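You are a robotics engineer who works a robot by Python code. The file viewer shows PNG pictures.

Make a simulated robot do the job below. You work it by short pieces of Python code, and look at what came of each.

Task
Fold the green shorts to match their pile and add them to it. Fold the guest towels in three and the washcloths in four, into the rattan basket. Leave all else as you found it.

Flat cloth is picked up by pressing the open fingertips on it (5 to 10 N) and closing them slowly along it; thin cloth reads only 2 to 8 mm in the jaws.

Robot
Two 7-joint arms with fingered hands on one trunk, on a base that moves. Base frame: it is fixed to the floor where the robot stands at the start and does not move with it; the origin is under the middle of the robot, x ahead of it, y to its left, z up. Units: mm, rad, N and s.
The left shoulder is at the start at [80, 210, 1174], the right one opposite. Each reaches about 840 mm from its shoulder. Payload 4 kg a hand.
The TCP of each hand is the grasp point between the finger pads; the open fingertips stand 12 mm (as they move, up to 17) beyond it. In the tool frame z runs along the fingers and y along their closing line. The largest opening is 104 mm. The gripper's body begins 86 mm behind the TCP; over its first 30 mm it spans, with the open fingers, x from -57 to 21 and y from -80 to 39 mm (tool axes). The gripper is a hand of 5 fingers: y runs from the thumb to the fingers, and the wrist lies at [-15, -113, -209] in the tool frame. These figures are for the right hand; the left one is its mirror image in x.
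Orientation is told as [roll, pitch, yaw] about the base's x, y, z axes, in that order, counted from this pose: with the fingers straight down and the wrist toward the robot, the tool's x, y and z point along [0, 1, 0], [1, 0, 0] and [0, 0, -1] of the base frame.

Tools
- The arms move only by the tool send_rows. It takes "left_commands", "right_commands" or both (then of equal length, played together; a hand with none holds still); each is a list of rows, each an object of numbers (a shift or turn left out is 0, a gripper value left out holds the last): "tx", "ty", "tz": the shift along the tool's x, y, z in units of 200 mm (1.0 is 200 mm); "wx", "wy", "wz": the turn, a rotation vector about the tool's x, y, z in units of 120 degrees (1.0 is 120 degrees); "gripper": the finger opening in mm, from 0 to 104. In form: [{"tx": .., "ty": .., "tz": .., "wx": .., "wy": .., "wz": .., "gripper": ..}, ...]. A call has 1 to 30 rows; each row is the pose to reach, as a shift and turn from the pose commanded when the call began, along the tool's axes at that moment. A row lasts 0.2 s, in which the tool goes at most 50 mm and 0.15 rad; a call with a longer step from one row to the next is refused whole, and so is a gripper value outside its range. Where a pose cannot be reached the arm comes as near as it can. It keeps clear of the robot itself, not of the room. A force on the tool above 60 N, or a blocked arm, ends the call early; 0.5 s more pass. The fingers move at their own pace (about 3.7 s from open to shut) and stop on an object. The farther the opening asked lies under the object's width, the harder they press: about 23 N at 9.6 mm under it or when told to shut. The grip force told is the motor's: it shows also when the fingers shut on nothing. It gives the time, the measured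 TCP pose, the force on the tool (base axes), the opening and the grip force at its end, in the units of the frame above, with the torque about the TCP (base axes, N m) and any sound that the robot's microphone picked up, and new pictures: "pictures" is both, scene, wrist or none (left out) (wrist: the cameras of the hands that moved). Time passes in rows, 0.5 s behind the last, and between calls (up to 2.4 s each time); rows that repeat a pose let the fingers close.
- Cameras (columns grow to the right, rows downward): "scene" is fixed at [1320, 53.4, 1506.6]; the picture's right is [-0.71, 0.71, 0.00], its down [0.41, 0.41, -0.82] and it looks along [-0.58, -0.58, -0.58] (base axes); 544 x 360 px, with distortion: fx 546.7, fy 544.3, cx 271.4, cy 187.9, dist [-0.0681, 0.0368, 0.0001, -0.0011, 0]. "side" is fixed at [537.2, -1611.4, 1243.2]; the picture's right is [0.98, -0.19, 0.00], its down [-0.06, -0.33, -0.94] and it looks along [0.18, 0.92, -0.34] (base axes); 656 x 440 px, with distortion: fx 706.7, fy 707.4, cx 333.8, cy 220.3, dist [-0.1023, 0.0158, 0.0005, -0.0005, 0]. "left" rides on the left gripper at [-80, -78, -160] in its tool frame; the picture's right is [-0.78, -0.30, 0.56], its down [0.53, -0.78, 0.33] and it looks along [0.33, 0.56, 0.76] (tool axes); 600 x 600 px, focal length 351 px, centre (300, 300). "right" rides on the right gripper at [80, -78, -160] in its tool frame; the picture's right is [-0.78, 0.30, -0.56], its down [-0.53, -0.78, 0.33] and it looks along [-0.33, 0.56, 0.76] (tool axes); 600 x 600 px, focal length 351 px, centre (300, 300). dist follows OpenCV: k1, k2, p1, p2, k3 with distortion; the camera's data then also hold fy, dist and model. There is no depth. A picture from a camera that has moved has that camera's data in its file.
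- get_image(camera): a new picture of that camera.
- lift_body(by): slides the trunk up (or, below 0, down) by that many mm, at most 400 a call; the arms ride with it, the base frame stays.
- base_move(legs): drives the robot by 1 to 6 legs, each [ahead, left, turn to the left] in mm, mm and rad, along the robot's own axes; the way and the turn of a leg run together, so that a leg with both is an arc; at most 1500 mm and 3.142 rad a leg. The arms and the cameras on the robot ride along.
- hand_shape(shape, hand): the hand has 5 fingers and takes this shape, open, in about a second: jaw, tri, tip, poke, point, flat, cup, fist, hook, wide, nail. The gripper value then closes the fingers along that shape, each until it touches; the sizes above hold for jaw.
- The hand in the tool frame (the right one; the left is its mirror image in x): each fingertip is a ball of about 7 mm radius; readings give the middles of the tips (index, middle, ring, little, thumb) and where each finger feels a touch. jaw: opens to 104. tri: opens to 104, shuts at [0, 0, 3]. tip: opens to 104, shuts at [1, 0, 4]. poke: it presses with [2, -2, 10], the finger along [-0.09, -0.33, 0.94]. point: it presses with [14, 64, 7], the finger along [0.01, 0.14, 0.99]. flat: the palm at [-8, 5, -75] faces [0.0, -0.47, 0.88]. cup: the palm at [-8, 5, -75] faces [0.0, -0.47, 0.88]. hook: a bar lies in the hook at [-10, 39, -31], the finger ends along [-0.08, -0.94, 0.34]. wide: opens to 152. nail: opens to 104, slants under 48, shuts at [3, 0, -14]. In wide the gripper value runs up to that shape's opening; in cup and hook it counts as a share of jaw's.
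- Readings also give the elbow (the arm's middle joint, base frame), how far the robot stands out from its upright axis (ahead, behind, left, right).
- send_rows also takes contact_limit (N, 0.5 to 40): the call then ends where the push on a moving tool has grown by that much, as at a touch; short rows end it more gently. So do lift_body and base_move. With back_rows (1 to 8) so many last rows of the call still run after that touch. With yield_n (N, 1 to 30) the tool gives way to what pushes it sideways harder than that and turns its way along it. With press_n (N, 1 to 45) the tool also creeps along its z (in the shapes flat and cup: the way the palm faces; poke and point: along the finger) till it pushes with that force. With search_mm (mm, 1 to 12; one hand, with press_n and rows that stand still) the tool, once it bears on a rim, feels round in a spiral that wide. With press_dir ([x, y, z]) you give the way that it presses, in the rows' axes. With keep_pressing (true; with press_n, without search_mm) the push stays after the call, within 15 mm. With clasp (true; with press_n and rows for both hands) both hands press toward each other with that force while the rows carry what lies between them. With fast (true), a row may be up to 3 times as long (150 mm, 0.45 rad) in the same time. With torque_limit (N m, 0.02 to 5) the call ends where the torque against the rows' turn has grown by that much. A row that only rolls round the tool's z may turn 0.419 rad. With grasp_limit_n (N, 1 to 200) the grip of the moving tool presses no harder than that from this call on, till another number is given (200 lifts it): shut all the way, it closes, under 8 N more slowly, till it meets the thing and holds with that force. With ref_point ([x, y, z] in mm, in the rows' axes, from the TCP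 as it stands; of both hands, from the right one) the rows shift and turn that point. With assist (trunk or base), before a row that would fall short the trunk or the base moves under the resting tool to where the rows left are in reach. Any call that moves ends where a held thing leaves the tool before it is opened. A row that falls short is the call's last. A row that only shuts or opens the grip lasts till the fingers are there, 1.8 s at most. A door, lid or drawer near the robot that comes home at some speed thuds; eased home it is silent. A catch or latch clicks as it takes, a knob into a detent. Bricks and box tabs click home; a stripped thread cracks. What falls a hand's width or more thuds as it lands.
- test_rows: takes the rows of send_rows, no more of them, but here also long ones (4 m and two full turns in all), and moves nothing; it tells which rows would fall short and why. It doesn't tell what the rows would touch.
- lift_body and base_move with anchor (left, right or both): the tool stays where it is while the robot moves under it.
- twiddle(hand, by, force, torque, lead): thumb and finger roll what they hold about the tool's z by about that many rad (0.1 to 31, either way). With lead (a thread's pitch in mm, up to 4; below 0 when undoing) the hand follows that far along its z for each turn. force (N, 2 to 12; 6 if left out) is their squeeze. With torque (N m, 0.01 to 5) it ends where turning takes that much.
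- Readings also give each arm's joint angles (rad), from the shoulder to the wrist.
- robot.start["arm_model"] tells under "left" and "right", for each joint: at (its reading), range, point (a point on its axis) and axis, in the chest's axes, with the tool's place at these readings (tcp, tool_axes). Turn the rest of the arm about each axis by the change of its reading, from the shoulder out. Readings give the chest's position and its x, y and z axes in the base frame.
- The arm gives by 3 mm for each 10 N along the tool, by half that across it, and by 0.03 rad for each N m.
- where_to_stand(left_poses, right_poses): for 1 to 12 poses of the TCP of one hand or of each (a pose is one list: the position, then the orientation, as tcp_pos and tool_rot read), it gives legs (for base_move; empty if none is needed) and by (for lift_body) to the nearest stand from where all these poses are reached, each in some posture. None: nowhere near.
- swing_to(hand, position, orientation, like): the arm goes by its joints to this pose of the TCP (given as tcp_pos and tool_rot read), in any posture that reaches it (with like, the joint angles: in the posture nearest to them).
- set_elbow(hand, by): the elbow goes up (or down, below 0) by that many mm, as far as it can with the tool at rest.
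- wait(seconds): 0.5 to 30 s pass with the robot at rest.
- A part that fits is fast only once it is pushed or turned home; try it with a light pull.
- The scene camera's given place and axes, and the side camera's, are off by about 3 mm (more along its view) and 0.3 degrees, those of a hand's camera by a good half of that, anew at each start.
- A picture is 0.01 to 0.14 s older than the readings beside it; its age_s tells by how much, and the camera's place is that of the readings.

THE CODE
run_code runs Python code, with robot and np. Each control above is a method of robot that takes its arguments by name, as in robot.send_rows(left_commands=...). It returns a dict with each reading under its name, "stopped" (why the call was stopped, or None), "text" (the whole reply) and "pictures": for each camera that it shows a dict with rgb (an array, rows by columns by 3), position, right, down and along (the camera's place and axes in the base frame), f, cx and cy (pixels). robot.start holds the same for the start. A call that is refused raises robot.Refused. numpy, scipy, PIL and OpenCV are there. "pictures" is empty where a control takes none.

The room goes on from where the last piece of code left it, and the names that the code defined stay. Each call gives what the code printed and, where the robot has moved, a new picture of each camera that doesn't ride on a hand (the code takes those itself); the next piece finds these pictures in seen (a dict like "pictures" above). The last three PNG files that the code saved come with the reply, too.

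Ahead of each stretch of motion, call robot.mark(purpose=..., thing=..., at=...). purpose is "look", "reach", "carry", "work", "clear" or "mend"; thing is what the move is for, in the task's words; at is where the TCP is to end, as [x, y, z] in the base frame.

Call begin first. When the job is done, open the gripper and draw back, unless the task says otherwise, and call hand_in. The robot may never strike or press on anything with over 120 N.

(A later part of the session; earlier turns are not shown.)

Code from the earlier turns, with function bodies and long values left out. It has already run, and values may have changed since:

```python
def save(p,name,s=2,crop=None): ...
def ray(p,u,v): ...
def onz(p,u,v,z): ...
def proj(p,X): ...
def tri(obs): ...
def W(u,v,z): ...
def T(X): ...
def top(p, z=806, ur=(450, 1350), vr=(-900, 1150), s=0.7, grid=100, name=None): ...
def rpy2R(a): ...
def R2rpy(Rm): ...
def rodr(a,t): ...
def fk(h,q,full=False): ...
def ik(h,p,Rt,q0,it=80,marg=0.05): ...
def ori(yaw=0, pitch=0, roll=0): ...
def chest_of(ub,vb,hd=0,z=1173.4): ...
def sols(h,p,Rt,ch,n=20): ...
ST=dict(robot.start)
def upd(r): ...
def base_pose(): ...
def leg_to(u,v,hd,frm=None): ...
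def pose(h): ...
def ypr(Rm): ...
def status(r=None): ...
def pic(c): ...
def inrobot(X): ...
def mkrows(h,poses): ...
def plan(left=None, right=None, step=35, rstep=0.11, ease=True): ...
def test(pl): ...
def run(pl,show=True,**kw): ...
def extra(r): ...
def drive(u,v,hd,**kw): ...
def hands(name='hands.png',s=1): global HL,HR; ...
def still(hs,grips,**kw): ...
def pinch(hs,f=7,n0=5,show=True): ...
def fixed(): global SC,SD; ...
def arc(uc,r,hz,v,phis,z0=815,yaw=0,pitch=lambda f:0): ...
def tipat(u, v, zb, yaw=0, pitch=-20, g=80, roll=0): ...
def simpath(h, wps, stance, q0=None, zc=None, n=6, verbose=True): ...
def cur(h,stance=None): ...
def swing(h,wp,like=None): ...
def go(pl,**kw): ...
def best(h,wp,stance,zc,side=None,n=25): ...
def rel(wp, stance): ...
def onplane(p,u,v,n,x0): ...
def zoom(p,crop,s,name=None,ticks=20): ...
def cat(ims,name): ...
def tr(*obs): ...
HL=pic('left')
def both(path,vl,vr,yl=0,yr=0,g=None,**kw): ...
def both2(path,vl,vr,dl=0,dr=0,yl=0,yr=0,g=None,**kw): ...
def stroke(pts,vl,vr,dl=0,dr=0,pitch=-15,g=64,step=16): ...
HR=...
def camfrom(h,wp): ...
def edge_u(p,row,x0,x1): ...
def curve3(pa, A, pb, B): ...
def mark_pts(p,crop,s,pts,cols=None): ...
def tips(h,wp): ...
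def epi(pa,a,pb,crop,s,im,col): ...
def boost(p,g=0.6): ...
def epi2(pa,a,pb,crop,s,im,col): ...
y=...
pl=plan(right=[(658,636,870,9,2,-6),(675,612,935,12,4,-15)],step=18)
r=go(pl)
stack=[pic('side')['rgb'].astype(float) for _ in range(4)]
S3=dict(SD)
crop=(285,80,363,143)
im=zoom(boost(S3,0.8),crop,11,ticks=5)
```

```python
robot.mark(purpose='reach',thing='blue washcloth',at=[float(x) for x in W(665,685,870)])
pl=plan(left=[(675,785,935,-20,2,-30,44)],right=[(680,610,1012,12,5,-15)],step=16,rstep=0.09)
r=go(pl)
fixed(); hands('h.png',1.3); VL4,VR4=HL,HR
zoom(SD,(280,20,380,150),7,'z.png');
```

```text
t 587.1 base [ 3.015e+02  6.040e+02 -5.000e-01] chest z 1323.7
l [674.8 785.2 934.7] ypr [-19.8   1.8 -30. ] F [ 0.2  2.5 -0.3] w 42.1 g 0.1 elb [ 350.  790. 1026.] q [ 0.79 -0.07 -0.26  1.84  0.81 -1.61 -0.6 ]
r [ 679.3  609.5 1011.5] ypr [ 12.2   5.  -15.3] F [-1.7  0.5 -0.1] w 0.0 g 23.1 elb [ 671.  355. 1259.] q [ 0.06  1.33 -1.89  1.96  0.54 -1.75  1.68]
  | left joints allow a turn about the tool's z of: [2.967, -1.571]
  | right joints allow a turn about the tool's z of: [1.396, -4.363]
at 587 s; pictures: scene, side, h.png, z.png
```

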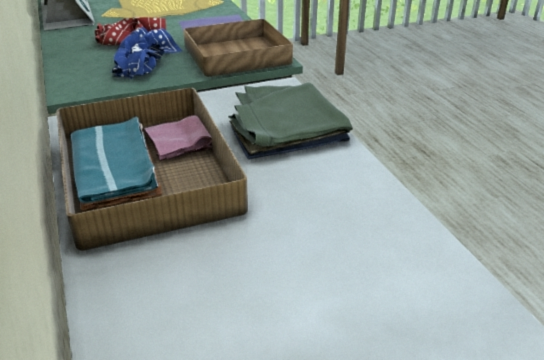

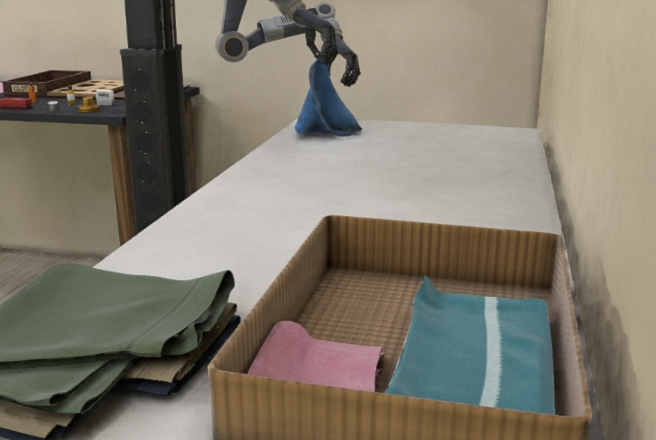

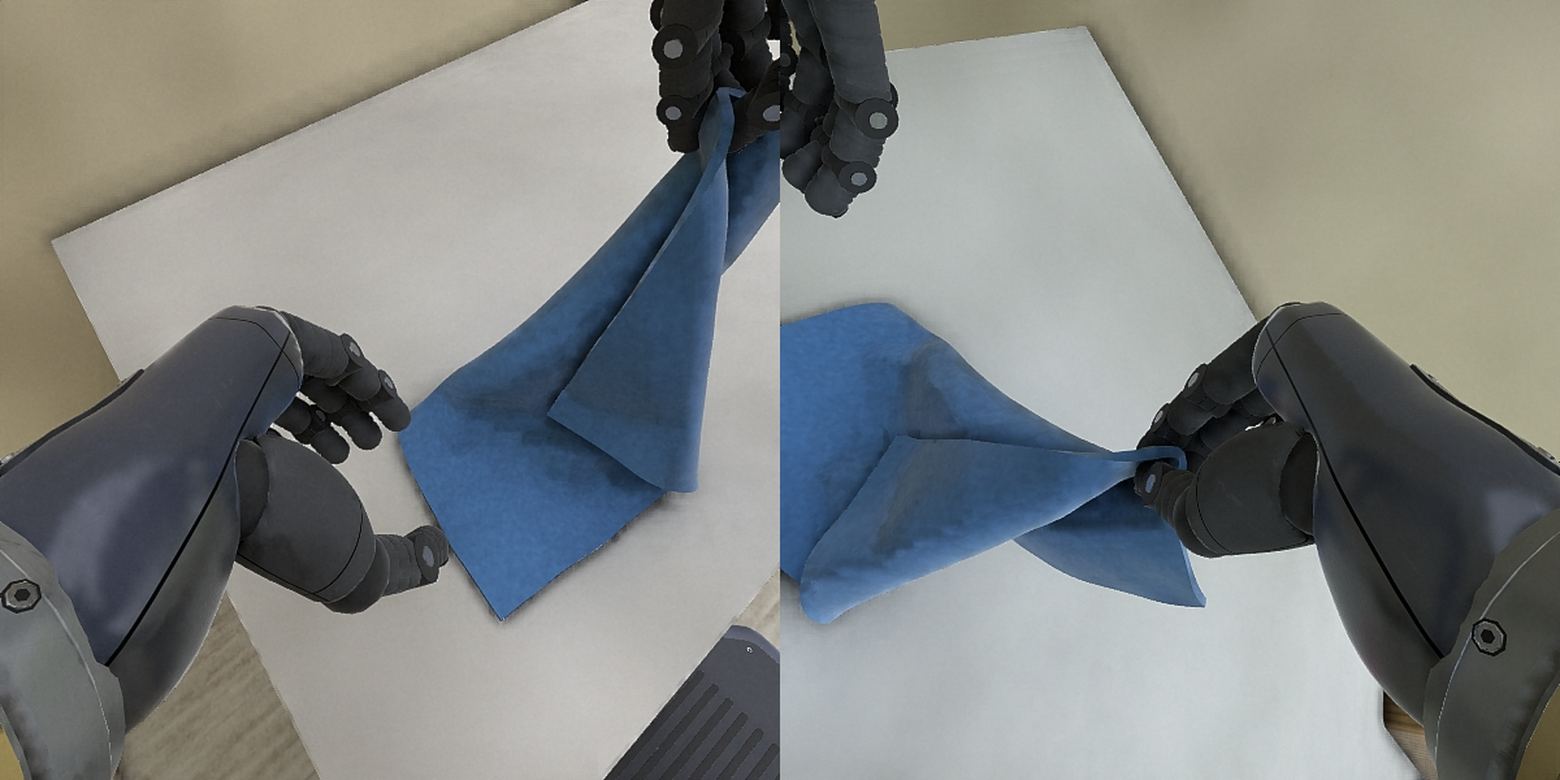

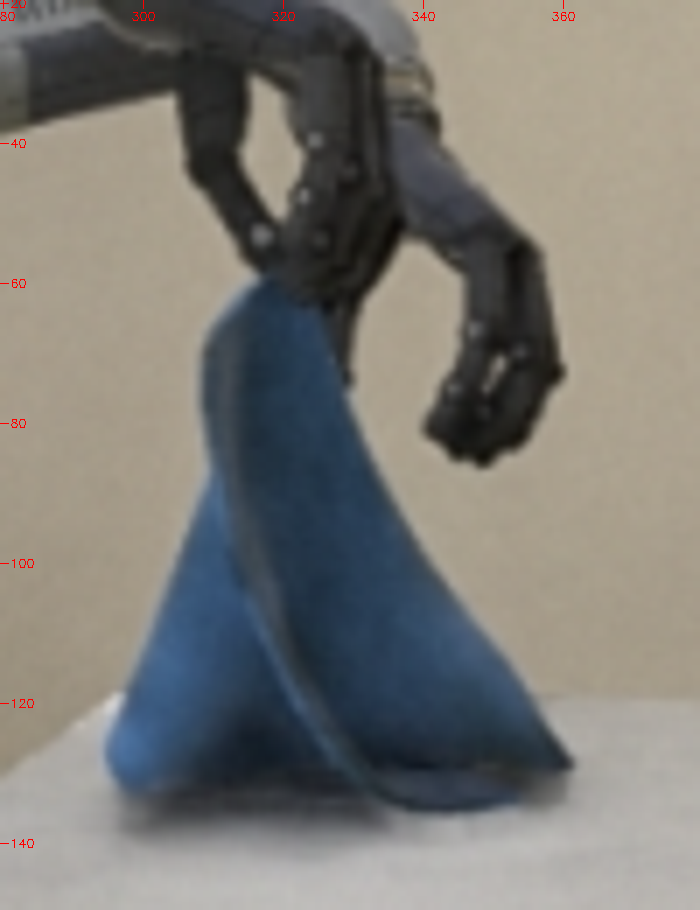

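```python
import inspect
status()
```

```text
t 587.1 base [ 3.015e+02  6.040e+02 -5.000e-01] chest z 1323.7
l [674.8 785.2 934.7] ypr [-19.8   1.8 -30. ] F [ 0.2  2.5 -0.3] w 42.1 g 0.1 elb [ 350.  790. 1026.] q [ 0.79 -0.07 -0.26  1.84  0.81 -1.61 -0.6 ]
r [ 679.3  609.5 1011.5] ypr [ 12.2   5.  -15.3] F [-1.7  0.5 -0.1] w 0.0 g 23.1 elb [ 671.  355. 1259.] q [ 0.06  1.33 -1.89  1.96  0.54 -1.75  1.68]
at 587 s; pictures: none, as the robot has not moved
```

```python
hands('hands.png',1.3); fixed()
zoom(SD,(300,60,520,220),4,'side.png')
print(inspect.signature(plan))
```

```text
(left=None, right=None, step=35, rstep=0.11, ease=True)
at 588 s; pictures: hands.png, side.png
```

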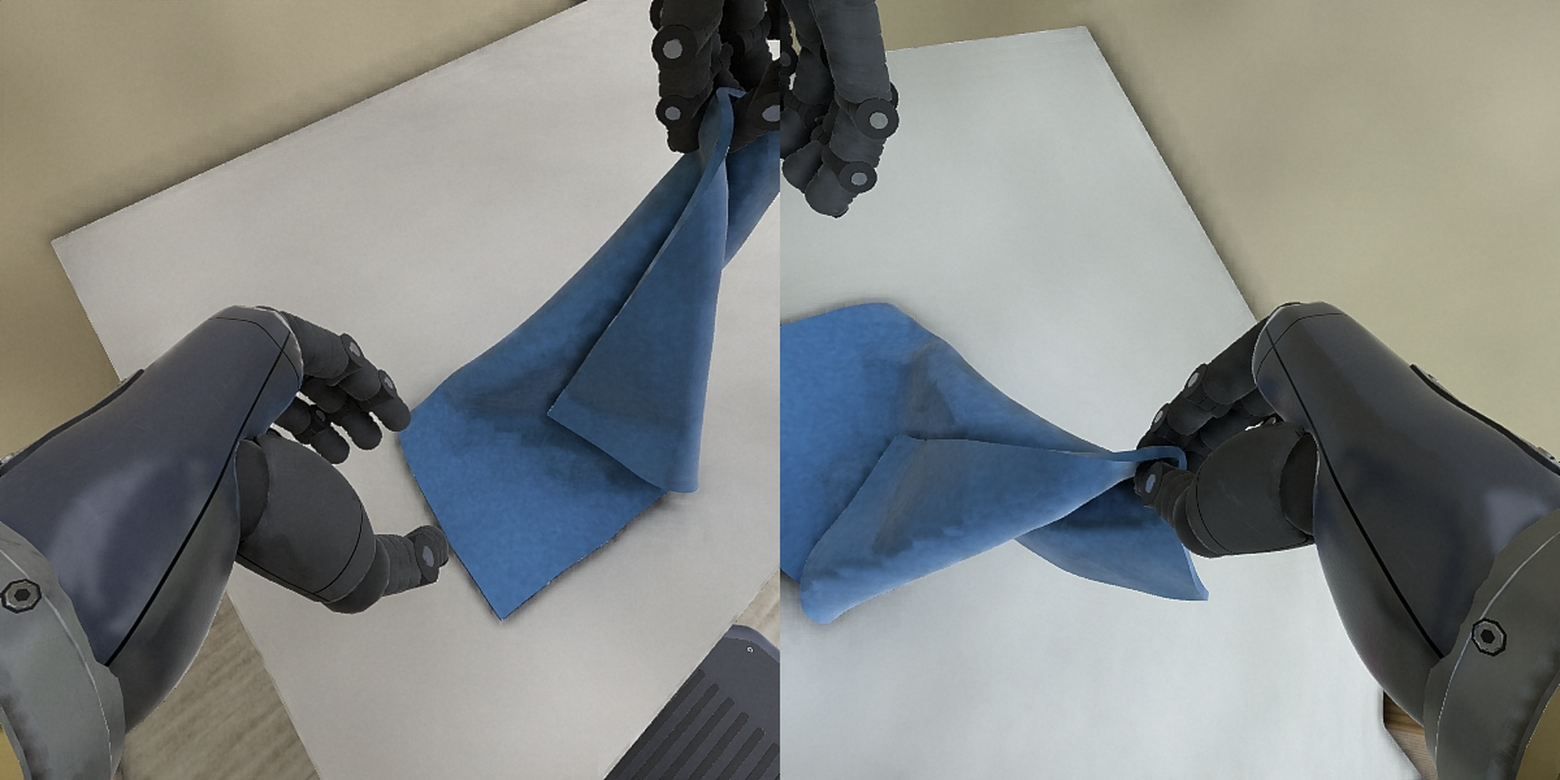

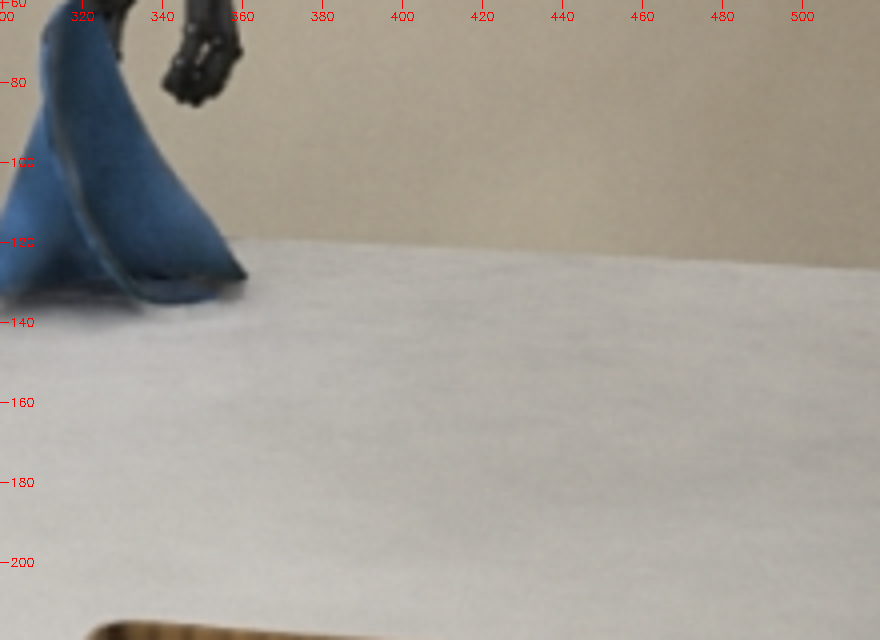

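```python
a=zoom(boost(HL,0.7),(290,50,600,500),2.0); b=zoom(boost(HR,0.7),(0,200,360,500),2.6)
cat([a,b],'z.png')
print('F',tr((HL,421,319),(HR,91,335)))
print('D',T(onz(HL,386,477,804)).round(), 'other',T(onz(HL,308,333,804)).round())
pts=curve3(HL,[(421,319),(450,278),(480,233),(510,187),(540,135)],HR,[(91,335),(130,337),(170,340),(210,345),(250,348),(280,347)])
print('fold bottom',tr((HL,535,377),(HR,30,478)))
zoom(SD,(240,20,400,160),5,'side.png')
```

```text
F ([679.0, 673.0, 861.0], [0.4, 0.4])
D [617. 767. 804.] other [758. 735. 804.]
(421, 319) (93, 335) [680.0, 672.0, 859.0] [0.0, 0.0]
(450, 278) (129, 337) [674.0, 663.0, 911.0] [0.0, 0.0]
(480, 233) (168, 340) [670.0, 654.0, 950.0] [0.0, 0.0]
(510, 187) (208, 345) [669.0, 644.0, 979.0] [0.0, 0.0]
(540, 135) (250, 348) [670.0, 635.0, 1005.0] [0.0, 0.0]
fold bottom ([596.0, 625.0, 825.0], [0.6, 0.6])
at 588 s; pictures: z.png, side.png
```

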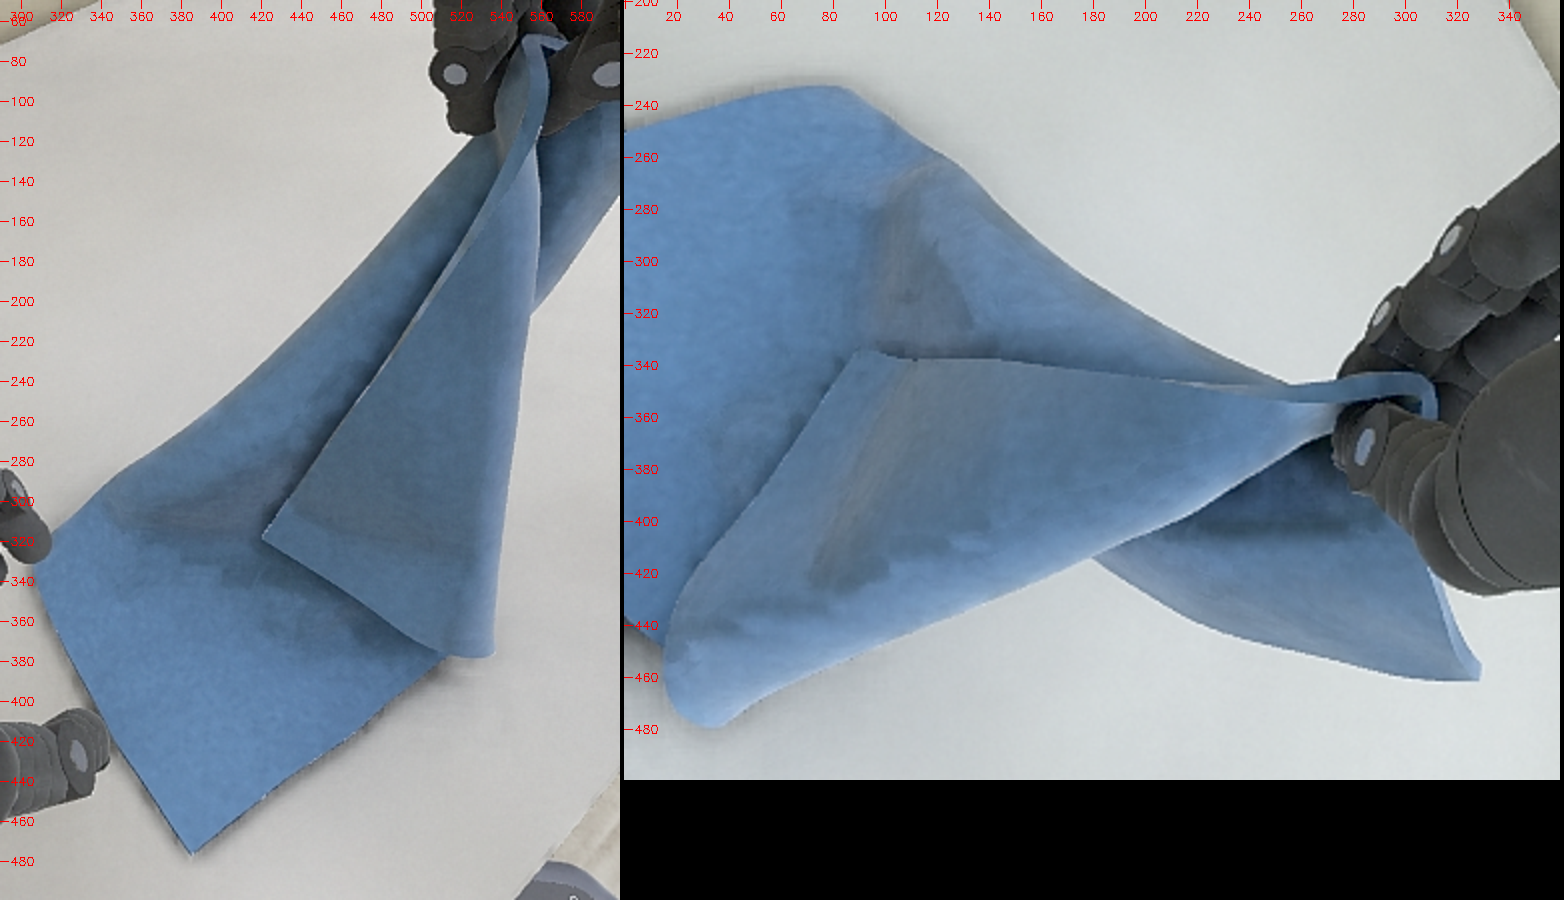

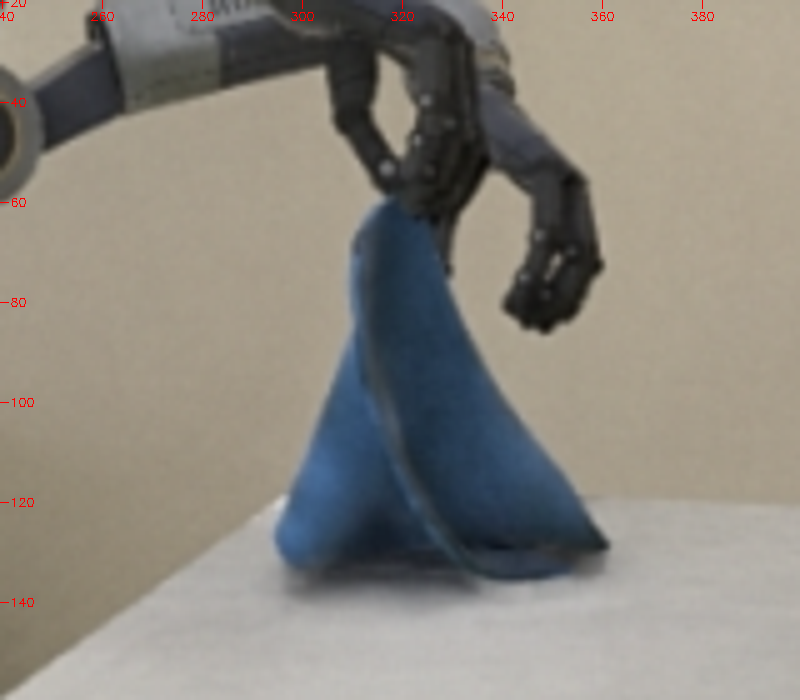

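```python
p2=curve3(HL,[(440,331),(460,345),(480,358),(500,370)],HR,[(91,335),(75,357),(60,377),(45,396),(30,415),(17,440)])
print('wall foot', T(onz(HL,345,285,808)).round(), T(onz(HR,83,232,808)).round(), T(onz(HR,125,262,815)).round())
print('A', tr((HR,328,461),(SD,332,133)), tr((HR,328,461),(SD,316,100)),tr((HR,328,461),(SD,320,112)))
F=np.array([679,673,861.]); e1=np.array(pts[1])-F; e1/=np.linalg.norm(e1); e2=np.array(p2[2])-F; e2/=np.linalg.norm(e2)
n=np.cross(e1,e2); print(e1,e2,n/np.linalg.norm(n))
G=F+30*e1+20*e2; print(G)
for yaw,roll in [(-40,-40),(-50,-45),(-50,-55),(-60,-50)]:
    z=T(ori(yaw,0,roll)[:,2]); pre=G-z*55
    pl=plan(left=[(*pre,yaw,0,roll,40),(*G,yaw,0,roll,40)],step=25); print(yaw,roll,pre.round()); test(pl)
```

```text
(440, 331) (77, 354) [663.0, 669.0, 860.0] [0.0, 0.0]
(460, 345) (60, 378) [646.0, 665.0, 855.0] [0.0, 0.0]
(480, 358) (42, 400) [629.0, 662.0, 854.0] [0.0, 0.0]
(500, 370) (25, 424) [614.0, 658.0, 852.0] [0.0, 0.0]
wall foot [777. 669. 808.] [762. 739. 808.] [769. 697. 815.]
A ([757.0, 389.0, 869.0], [2.4, 2.4]) ([703.0, 468.0, 936.0], [4.5, 4.5]) ([721.0, 439.0, 912.0], [4.1, 4.1])
[-0.09759001 -0.19518001  0.97590007] [-0.96764125 -0.21288107 -0.13546977] [ 0.23419332 -0.95754849 -0.16809037]
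[656.71947479 662.88697806 887.56760669]
-40 -40 [679. 690. 930.]
8 rows: every row is in reach
left fingertips at the last pose, as now bent (base frame): [[880.0, 297.0, 889.0], [892.0, 303.0, 878.0], [906.0, 308.0, 870.0], [923.0, 315.0, 870.0], [860.0, 353.0, 885.0]]
-50 -45 [687. 688. 926.]
11 rows: every row is in reach
left fingertips at the last pose, as now bent (base frame): [[875.0, 297.0, 889.0], [886.0, 300.0, 877.0], [901.0, 302.0, 868.0], [919.0, 306.0, 867.0], [864.0, 355.0, 886.0]]
-50 -55 [691. 692. 919.]
12 rows: every row is in reach
left fingertips at the last pose, as now bent (base frame): [[875.0, 297.0, 891.0], [885.0, 299.0, 877.0], [897.0, 301.0, 865.0], [915.0, 305.0, 861.0], [864.0, 355.0, 886.0]]
-60 -50 [693. 684. 923.]
14 rows: every row is in reach
left fingertips at the last pose, as now bent (base frame): [[870.0, 297.0, 890.0], [881.0, 298.0, 877.0], [895.0, 298.0, 867.0], [913.0, 299.0, 864.0], [869.0, 356.0, 886.0]]
at 588 s; pictures: scene, side
```

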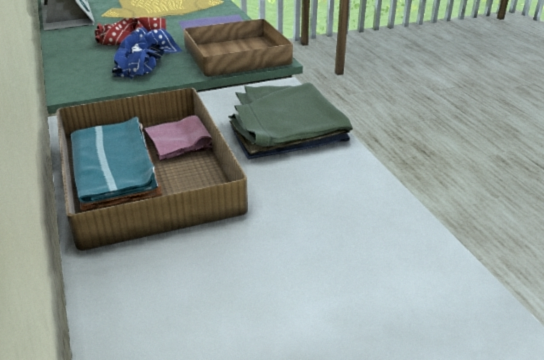

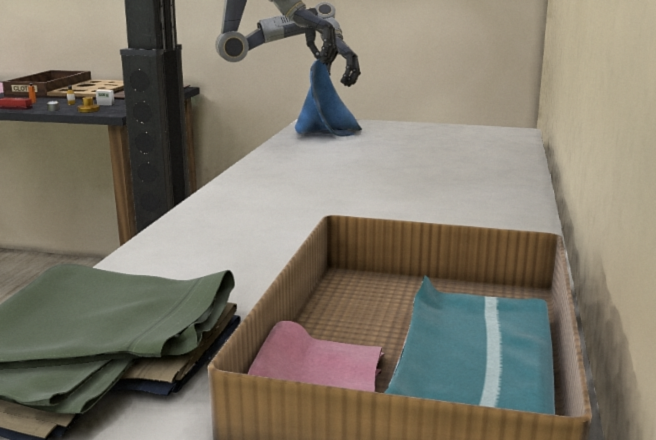

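```python
GL=(657,663,887,-60,0,-50,36)
robot.mark(purpose='reach',thing='blue washcloth',at=W(*GL[:3]).tolist())
pl=plan(left=[(712,715,935,-48,0,-45,36),(704,668,924,-60,0,-50,36)],step=25)
r=go(pl)
hands('hands.png',1.3)
tp=tips('left',GL); print([t.round().tolist() for t in tp])
cat([mark_pts(boost(HL,0.7),(200,150,600,550),2,tp,[(255,0,0)]+[(0,255,0)]*3),mark_pts(boost(HR,0.7),(0,150,400,550),2,tp,[(255,0,0)]+[(0,255,0)]*3)],'z.png')
```

```text
t 589.7 base [ 3.015e+02  6.040e+02 -5.000e-01] chest z 1323.7
l [703.6 667.2 924.1] ypr [-60.4   0.1 -50.1] F [-2.4  0.4 -0.4] w 37.1 g 0.1 elb [ 492.  865. 1049.] q [ 0.37  0.48 -0.46  1.07  1.21 -1.74 -0.65]
r [ 679.4  609.4 1011.3] ypr [ 12.2   5.  -15.4] F [-1.5  0.2 -0.1] w 0.0 g 22.8 elb [ 670.  356. 1259.] q [ 0.06  1.33 -1.89  1.96  0.54 -1.76  1.68]
  | left joints allow a turn about the tool's z of: [0.873, -2.967]
[[643.0, 684.0, 886.0], [664.0, 638.0, 890.0], [673.0, 643.0, 876.0], [685.0, 650.0, 866.0]]
at 590 s; pictures: scene, side, hands.png, z.png
```

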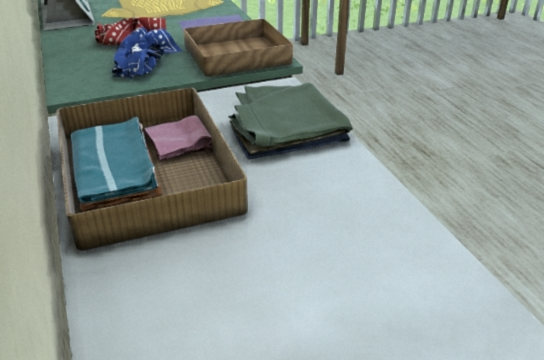

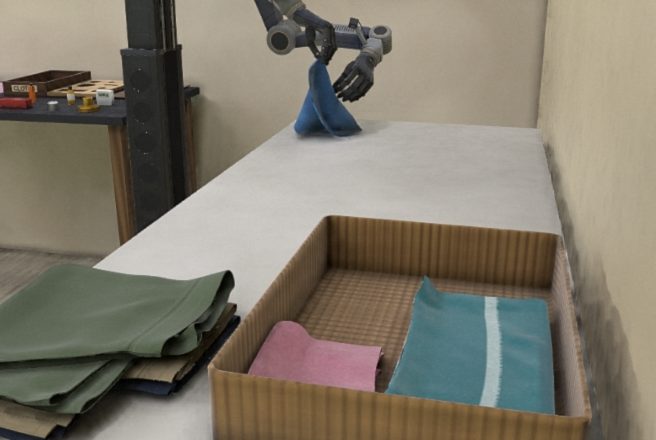

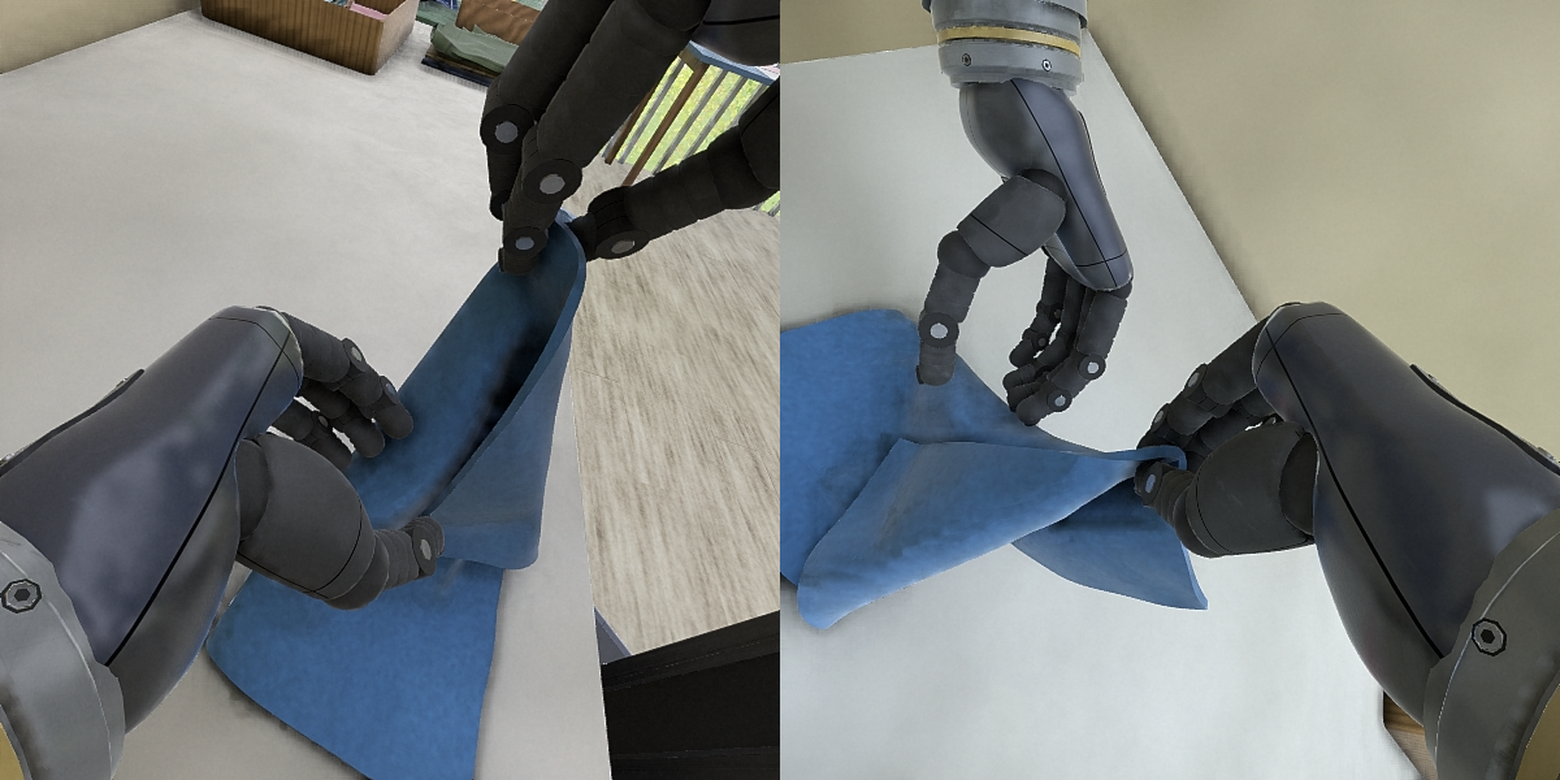

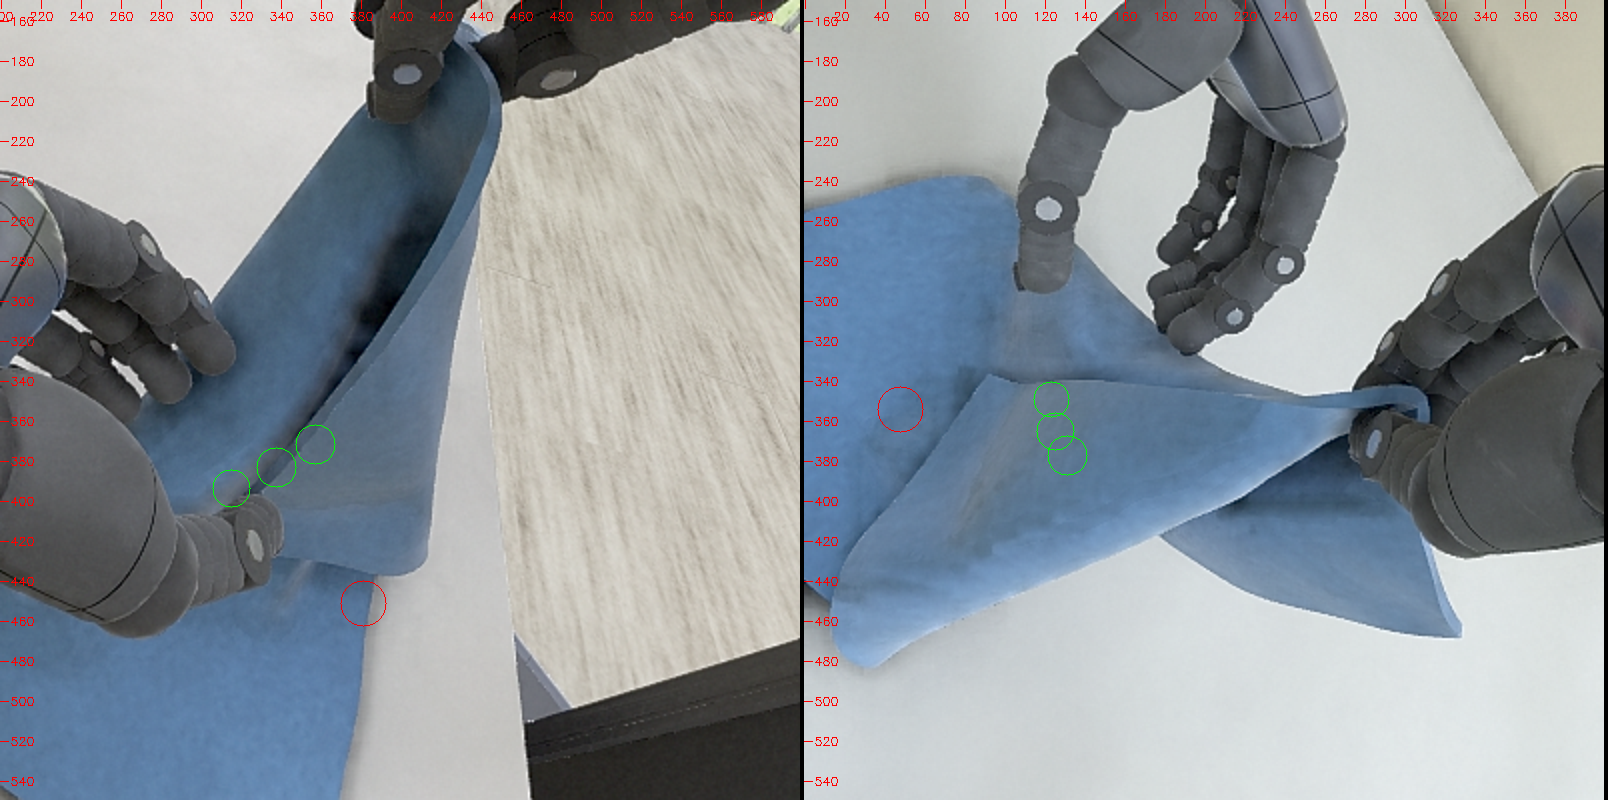

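```python
GL=(654,663,886,-60,0,-50,36)
r=go(plan(left=[GL],step=16),show=False)
r=still(['left'],[24,12,0,0]); status(r); extra(r)
hands('hands.png',1.3)
```

```text
t 594.6 base [ 3.015e+02  6.040e+02 -5.000e-01] chest z 1323.7
l [654.1 663.5 886.3] ypr [-60.1  -0.2 -49.7] F [-3.   0.5  0.9] w 0.0 g 23.2 elb [ 442.  851. 1031.] q [ 0.43  0.29 -0.47  1.18  1.12 -1.72 -0.72]
r [ 679.3  609.4 1010.9] ypr [ 12.2   5.  -15.4] F [-2.   0.7 -1.1] w 0.0 g 23.2 elb [ 670.  356. 1259.] q [ 0.06  1.33 -1.89  1.96  0.54 -1.75  1.68]
  | left_mean force: [-2.42, 2.2, 0.09]
  | right_mean force: [-1.49, 1.0, -0.29]
  | left joints allow a turn about the tool's z of: [1.047, -3.142]
at 595 s; pictures: scene, side, hands.png
```

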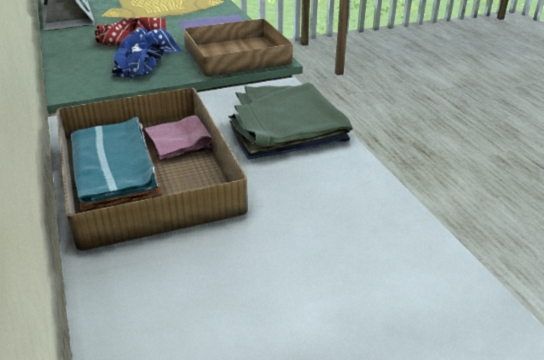

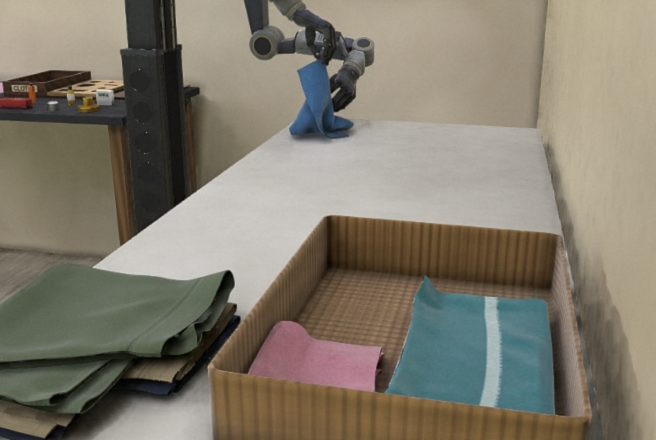

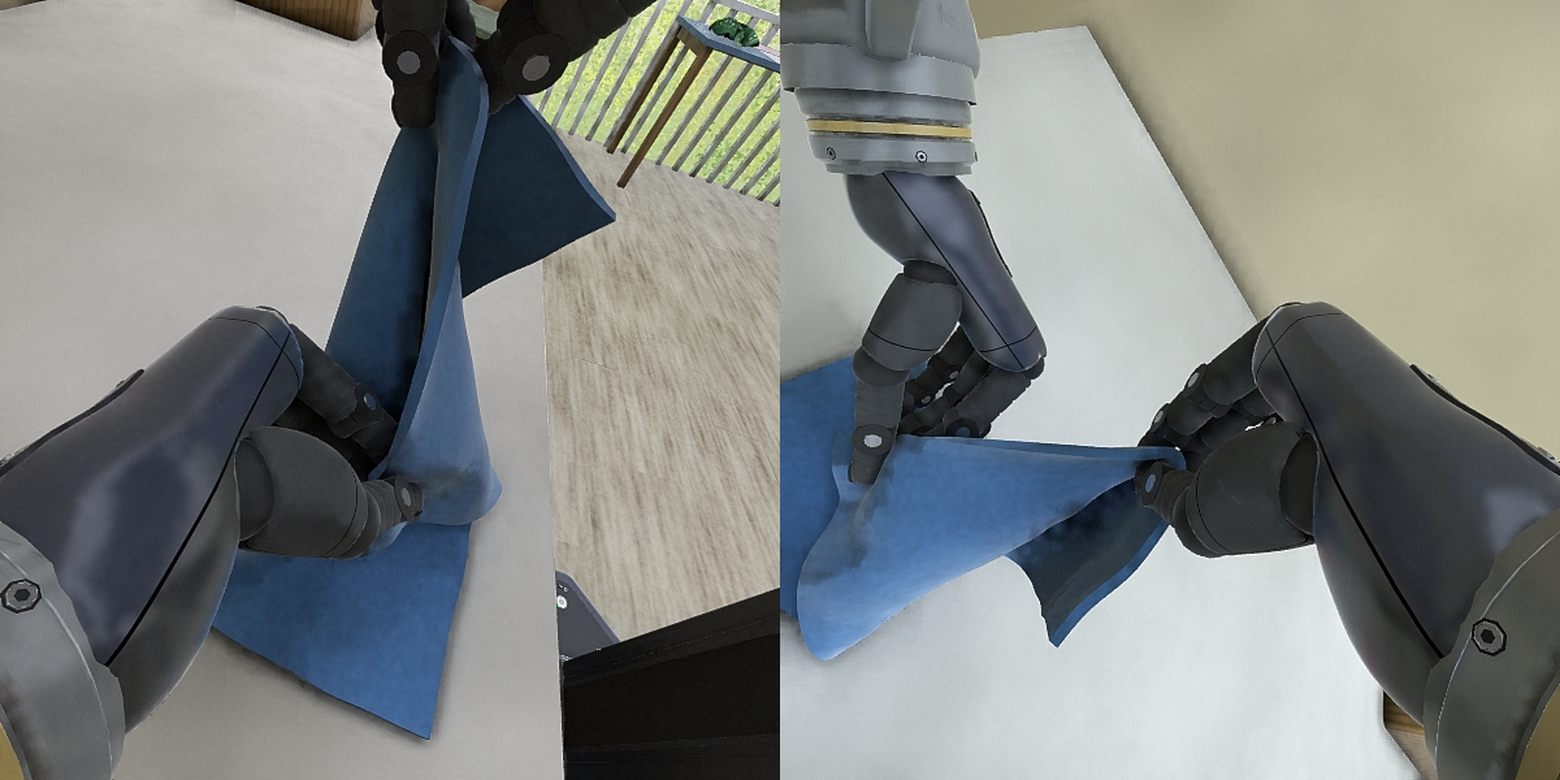

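```python
print('A',tr((HL,473,168),(HR,213,496)))
print('F',tr((HL,280,428),(HR,42,345)))
pl_=T(ST['left_tcp_pos']); pr_=T(ST['right_tcp_pos']); print(np.linalg.norm(pl_-pr_))
for yl,rl,yr,rr in [(-20,-10,5,10),(-20,-20,0,5),(-10,-25,0,0),(-30,-15,0,0),(-15,-15,10,5),(0,-15,0,15),(-35,-10,10,0)]:
    pl=plan(left=[(700,700,985,-40,0,-38),(740,672,1125,yl,0,rl)],right=[(700,575,1045,8,2,-5),(740,530,1125,yr,0,rr)],step=30)
    print((yl,rl,yr,rr),end=' '); t=robot.test_rows(**{h+'_commands':mkrows(h,ps) for h,ps in pl.items()}); print(t['text'].split('\n')[0][:250])
```

```text
A ([613.0, 598.0, 986.0], [0.9, 0.9])
F ([656.0, 687.0, 850.0], [0.9, 0.9])
138.12081667873238
(-20, -10, 5, 10) every row is in reach
(-20, -20, 0, 5) every row is in reach
(-10, -25, 0, 0) every row is in reach
(-30, -15, 0, 0) every row is in reach
(-15, -15, 10, 5) every row is in reach
(0, -15, 0, 15) every row is in reach
(-35, -10, 10, 0) every row is in reach
at 596 s; pictures: scene, side
```

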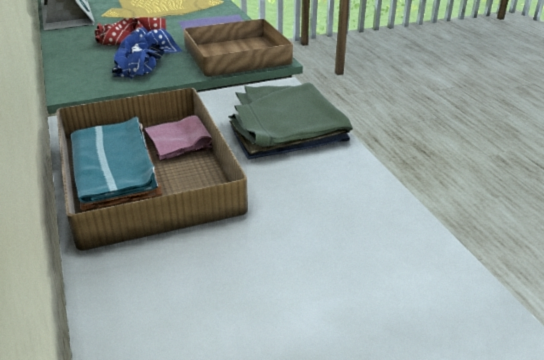

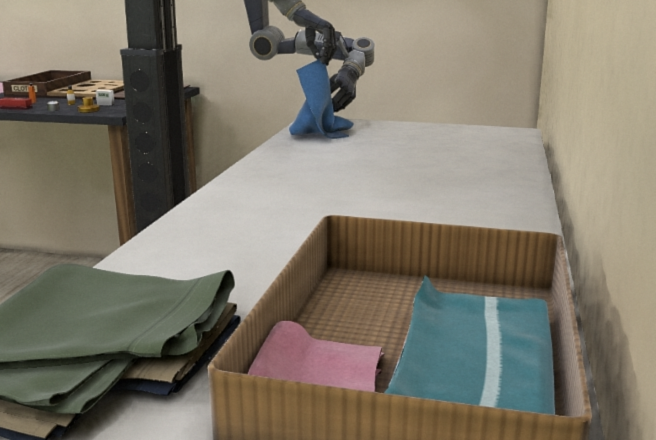

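```python
robot.mark(purpose='carry',thing='blue washcloth',at=W(750,670,1125).tolist())
R_=[(690,585,1035,10,3,-8),(715,555,1075,5,2,0),(750,530,1125,0,0,6)]
rel=[(-20,92,-102),(-10,128,-55),(0,142,0)]
Lo=[(-48,0,-40),(-28,0,-25),(-8,0,-10)]
L_=[tuple(np.array(r[:3])+d)+o for r,d,o in zip(R_,rel,Lo)]
r=go(plan(left=L_,right=R_,step=28))
hands('hands.png',1.3); fixed(); zoom(SD,(240,0,420,160),4,'side.png')
```

```text
t 598.8 base [ 3.015e+02  6.040e+02 -5.000e-01] chest z 1323.7
l [ 750.6  670.8 1125.7] ypr [ -7.5   0.2 -10.3] F [-2.6 -1.8 -1.6] w 0.0 g 22.5 elb [ 541.  858. 1072.] q [ 0.21  0.64 -0.58  2.08  0.33 -1.91  0.55]
r [ 750.1  529.2 1125.8] ypr [-0.1  0.1  6.2] F [-0.5  3.2 -0.3] w 0.0 g 23.0 elb [ 604.  195. 1298.] q [ 0.65  1.49 -1.48  2.07  0.92 -1.48  1.44]
  | left joints allow a turn about the tool's z of: [3.84, -0.175]
  | right joints allow a turn about the tool's z of: [1.92, -4.014]
at 600 s; pictures: scene, side, hands.png, side.png
```

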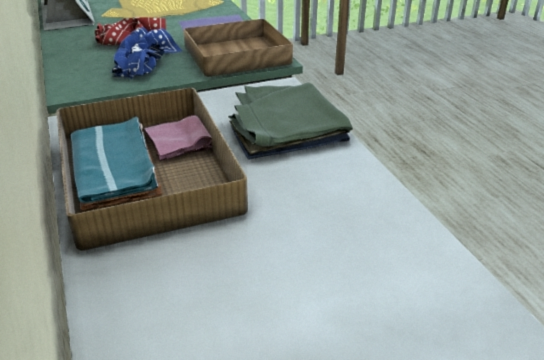

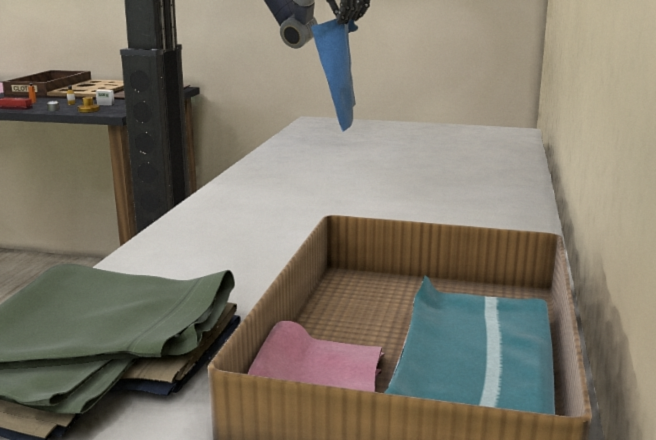

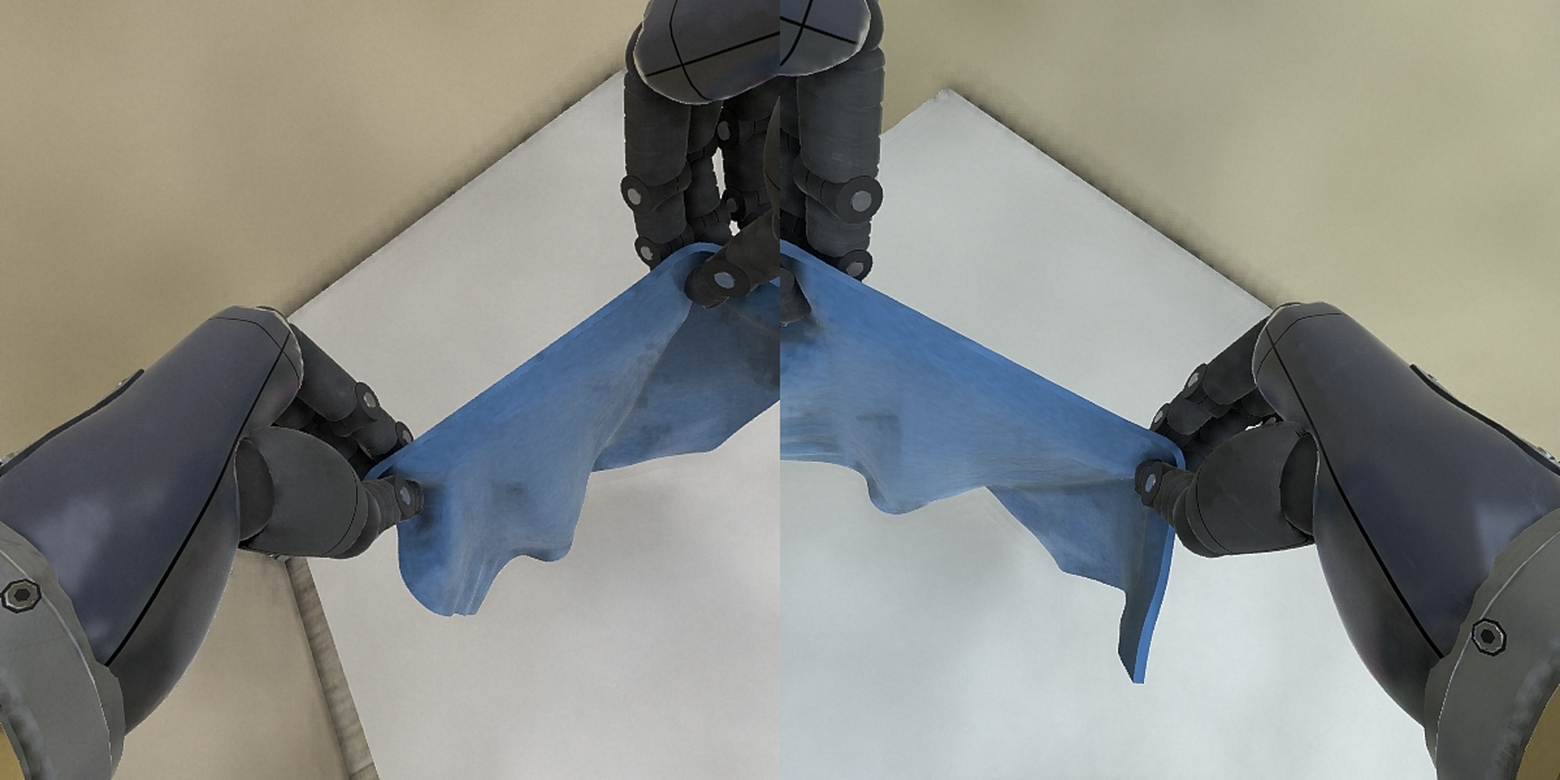

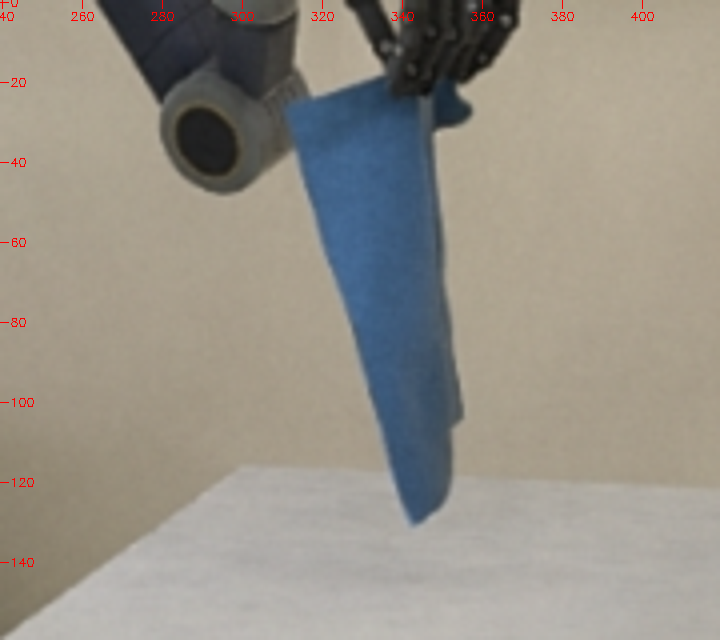

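```python
robot.mark(purpose='carry',thing='blue washcloth',at=W(960,150,838).tolist())
drive(355,70,0)
vl,vr=T(ST['left_tcp_pos'])[1],T(ST['right_tcp_pos'])[1]; print(vl,vr)
def laypl(u0=700):
    path=[(u0+30,1118,0,-5),(u0,1095,0,-10),(u0+28,1062,-4,-8),(u0+75,1025,-8,0),(u0+140,968,-13,8),(u0+205,905,-18,14),(u0+250,858,-20,18),(u0+268,838,-20,20)]
    return plan(left=[(u,vl+dv,z,-8,p,-8) for u,z,p,dv in path],right=[(u,vr+dv,z,0,p,5) for u,z,p,dv in path],step=26)
test(laypl())
hands('hands.png',1.0)
```

```text
t 603.2 base [ 3.571e+02  6.160e+01 -1.000e-01] chest z 1323.8
l [ 802.9  134.3 1126.1] ypr [ -7.1   0.3 -10.4] F [-0.5 -3.7 -1.1] w 0.0 g 23.5 elb [ 593.  318. 1072.] q [ 0.21  0.64 -0.58  2.08  0.33 -1.91  0.55]
r [ 803.7   -7.7 1126.7] ypr [0.3 0.2 6.3] F [ 0.3  4.2 -0.1] w 0.0 g 23.1 elb [ 660. -345. 1297.] q [ 0.65  1.49 -1.48  2.07  0.92 -1.48  1.44]
134.27239500001616 -7.676237674270868
21 rows: every row is in reach
left fingertips at the last pose, as now bent (base frame): [[942.0, -273.0, 834.0], [950.0, -255.0, 831.0], [957.0, -242.0, 834.0], [969.0, -232.0, 844.0], [938.0, -261.0, 838.0]]
right fingertips at the last pose, as now bent (base frame): [[893.0, -395.0, 830.0], [882.0, -407.0, 833.0], [872.0, -420.0, 834.0], [872.0, -437.0, 844.0], [882.0, -393.0, 838.0]]
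at 603 s; pictures: scene, side, hands.png
```

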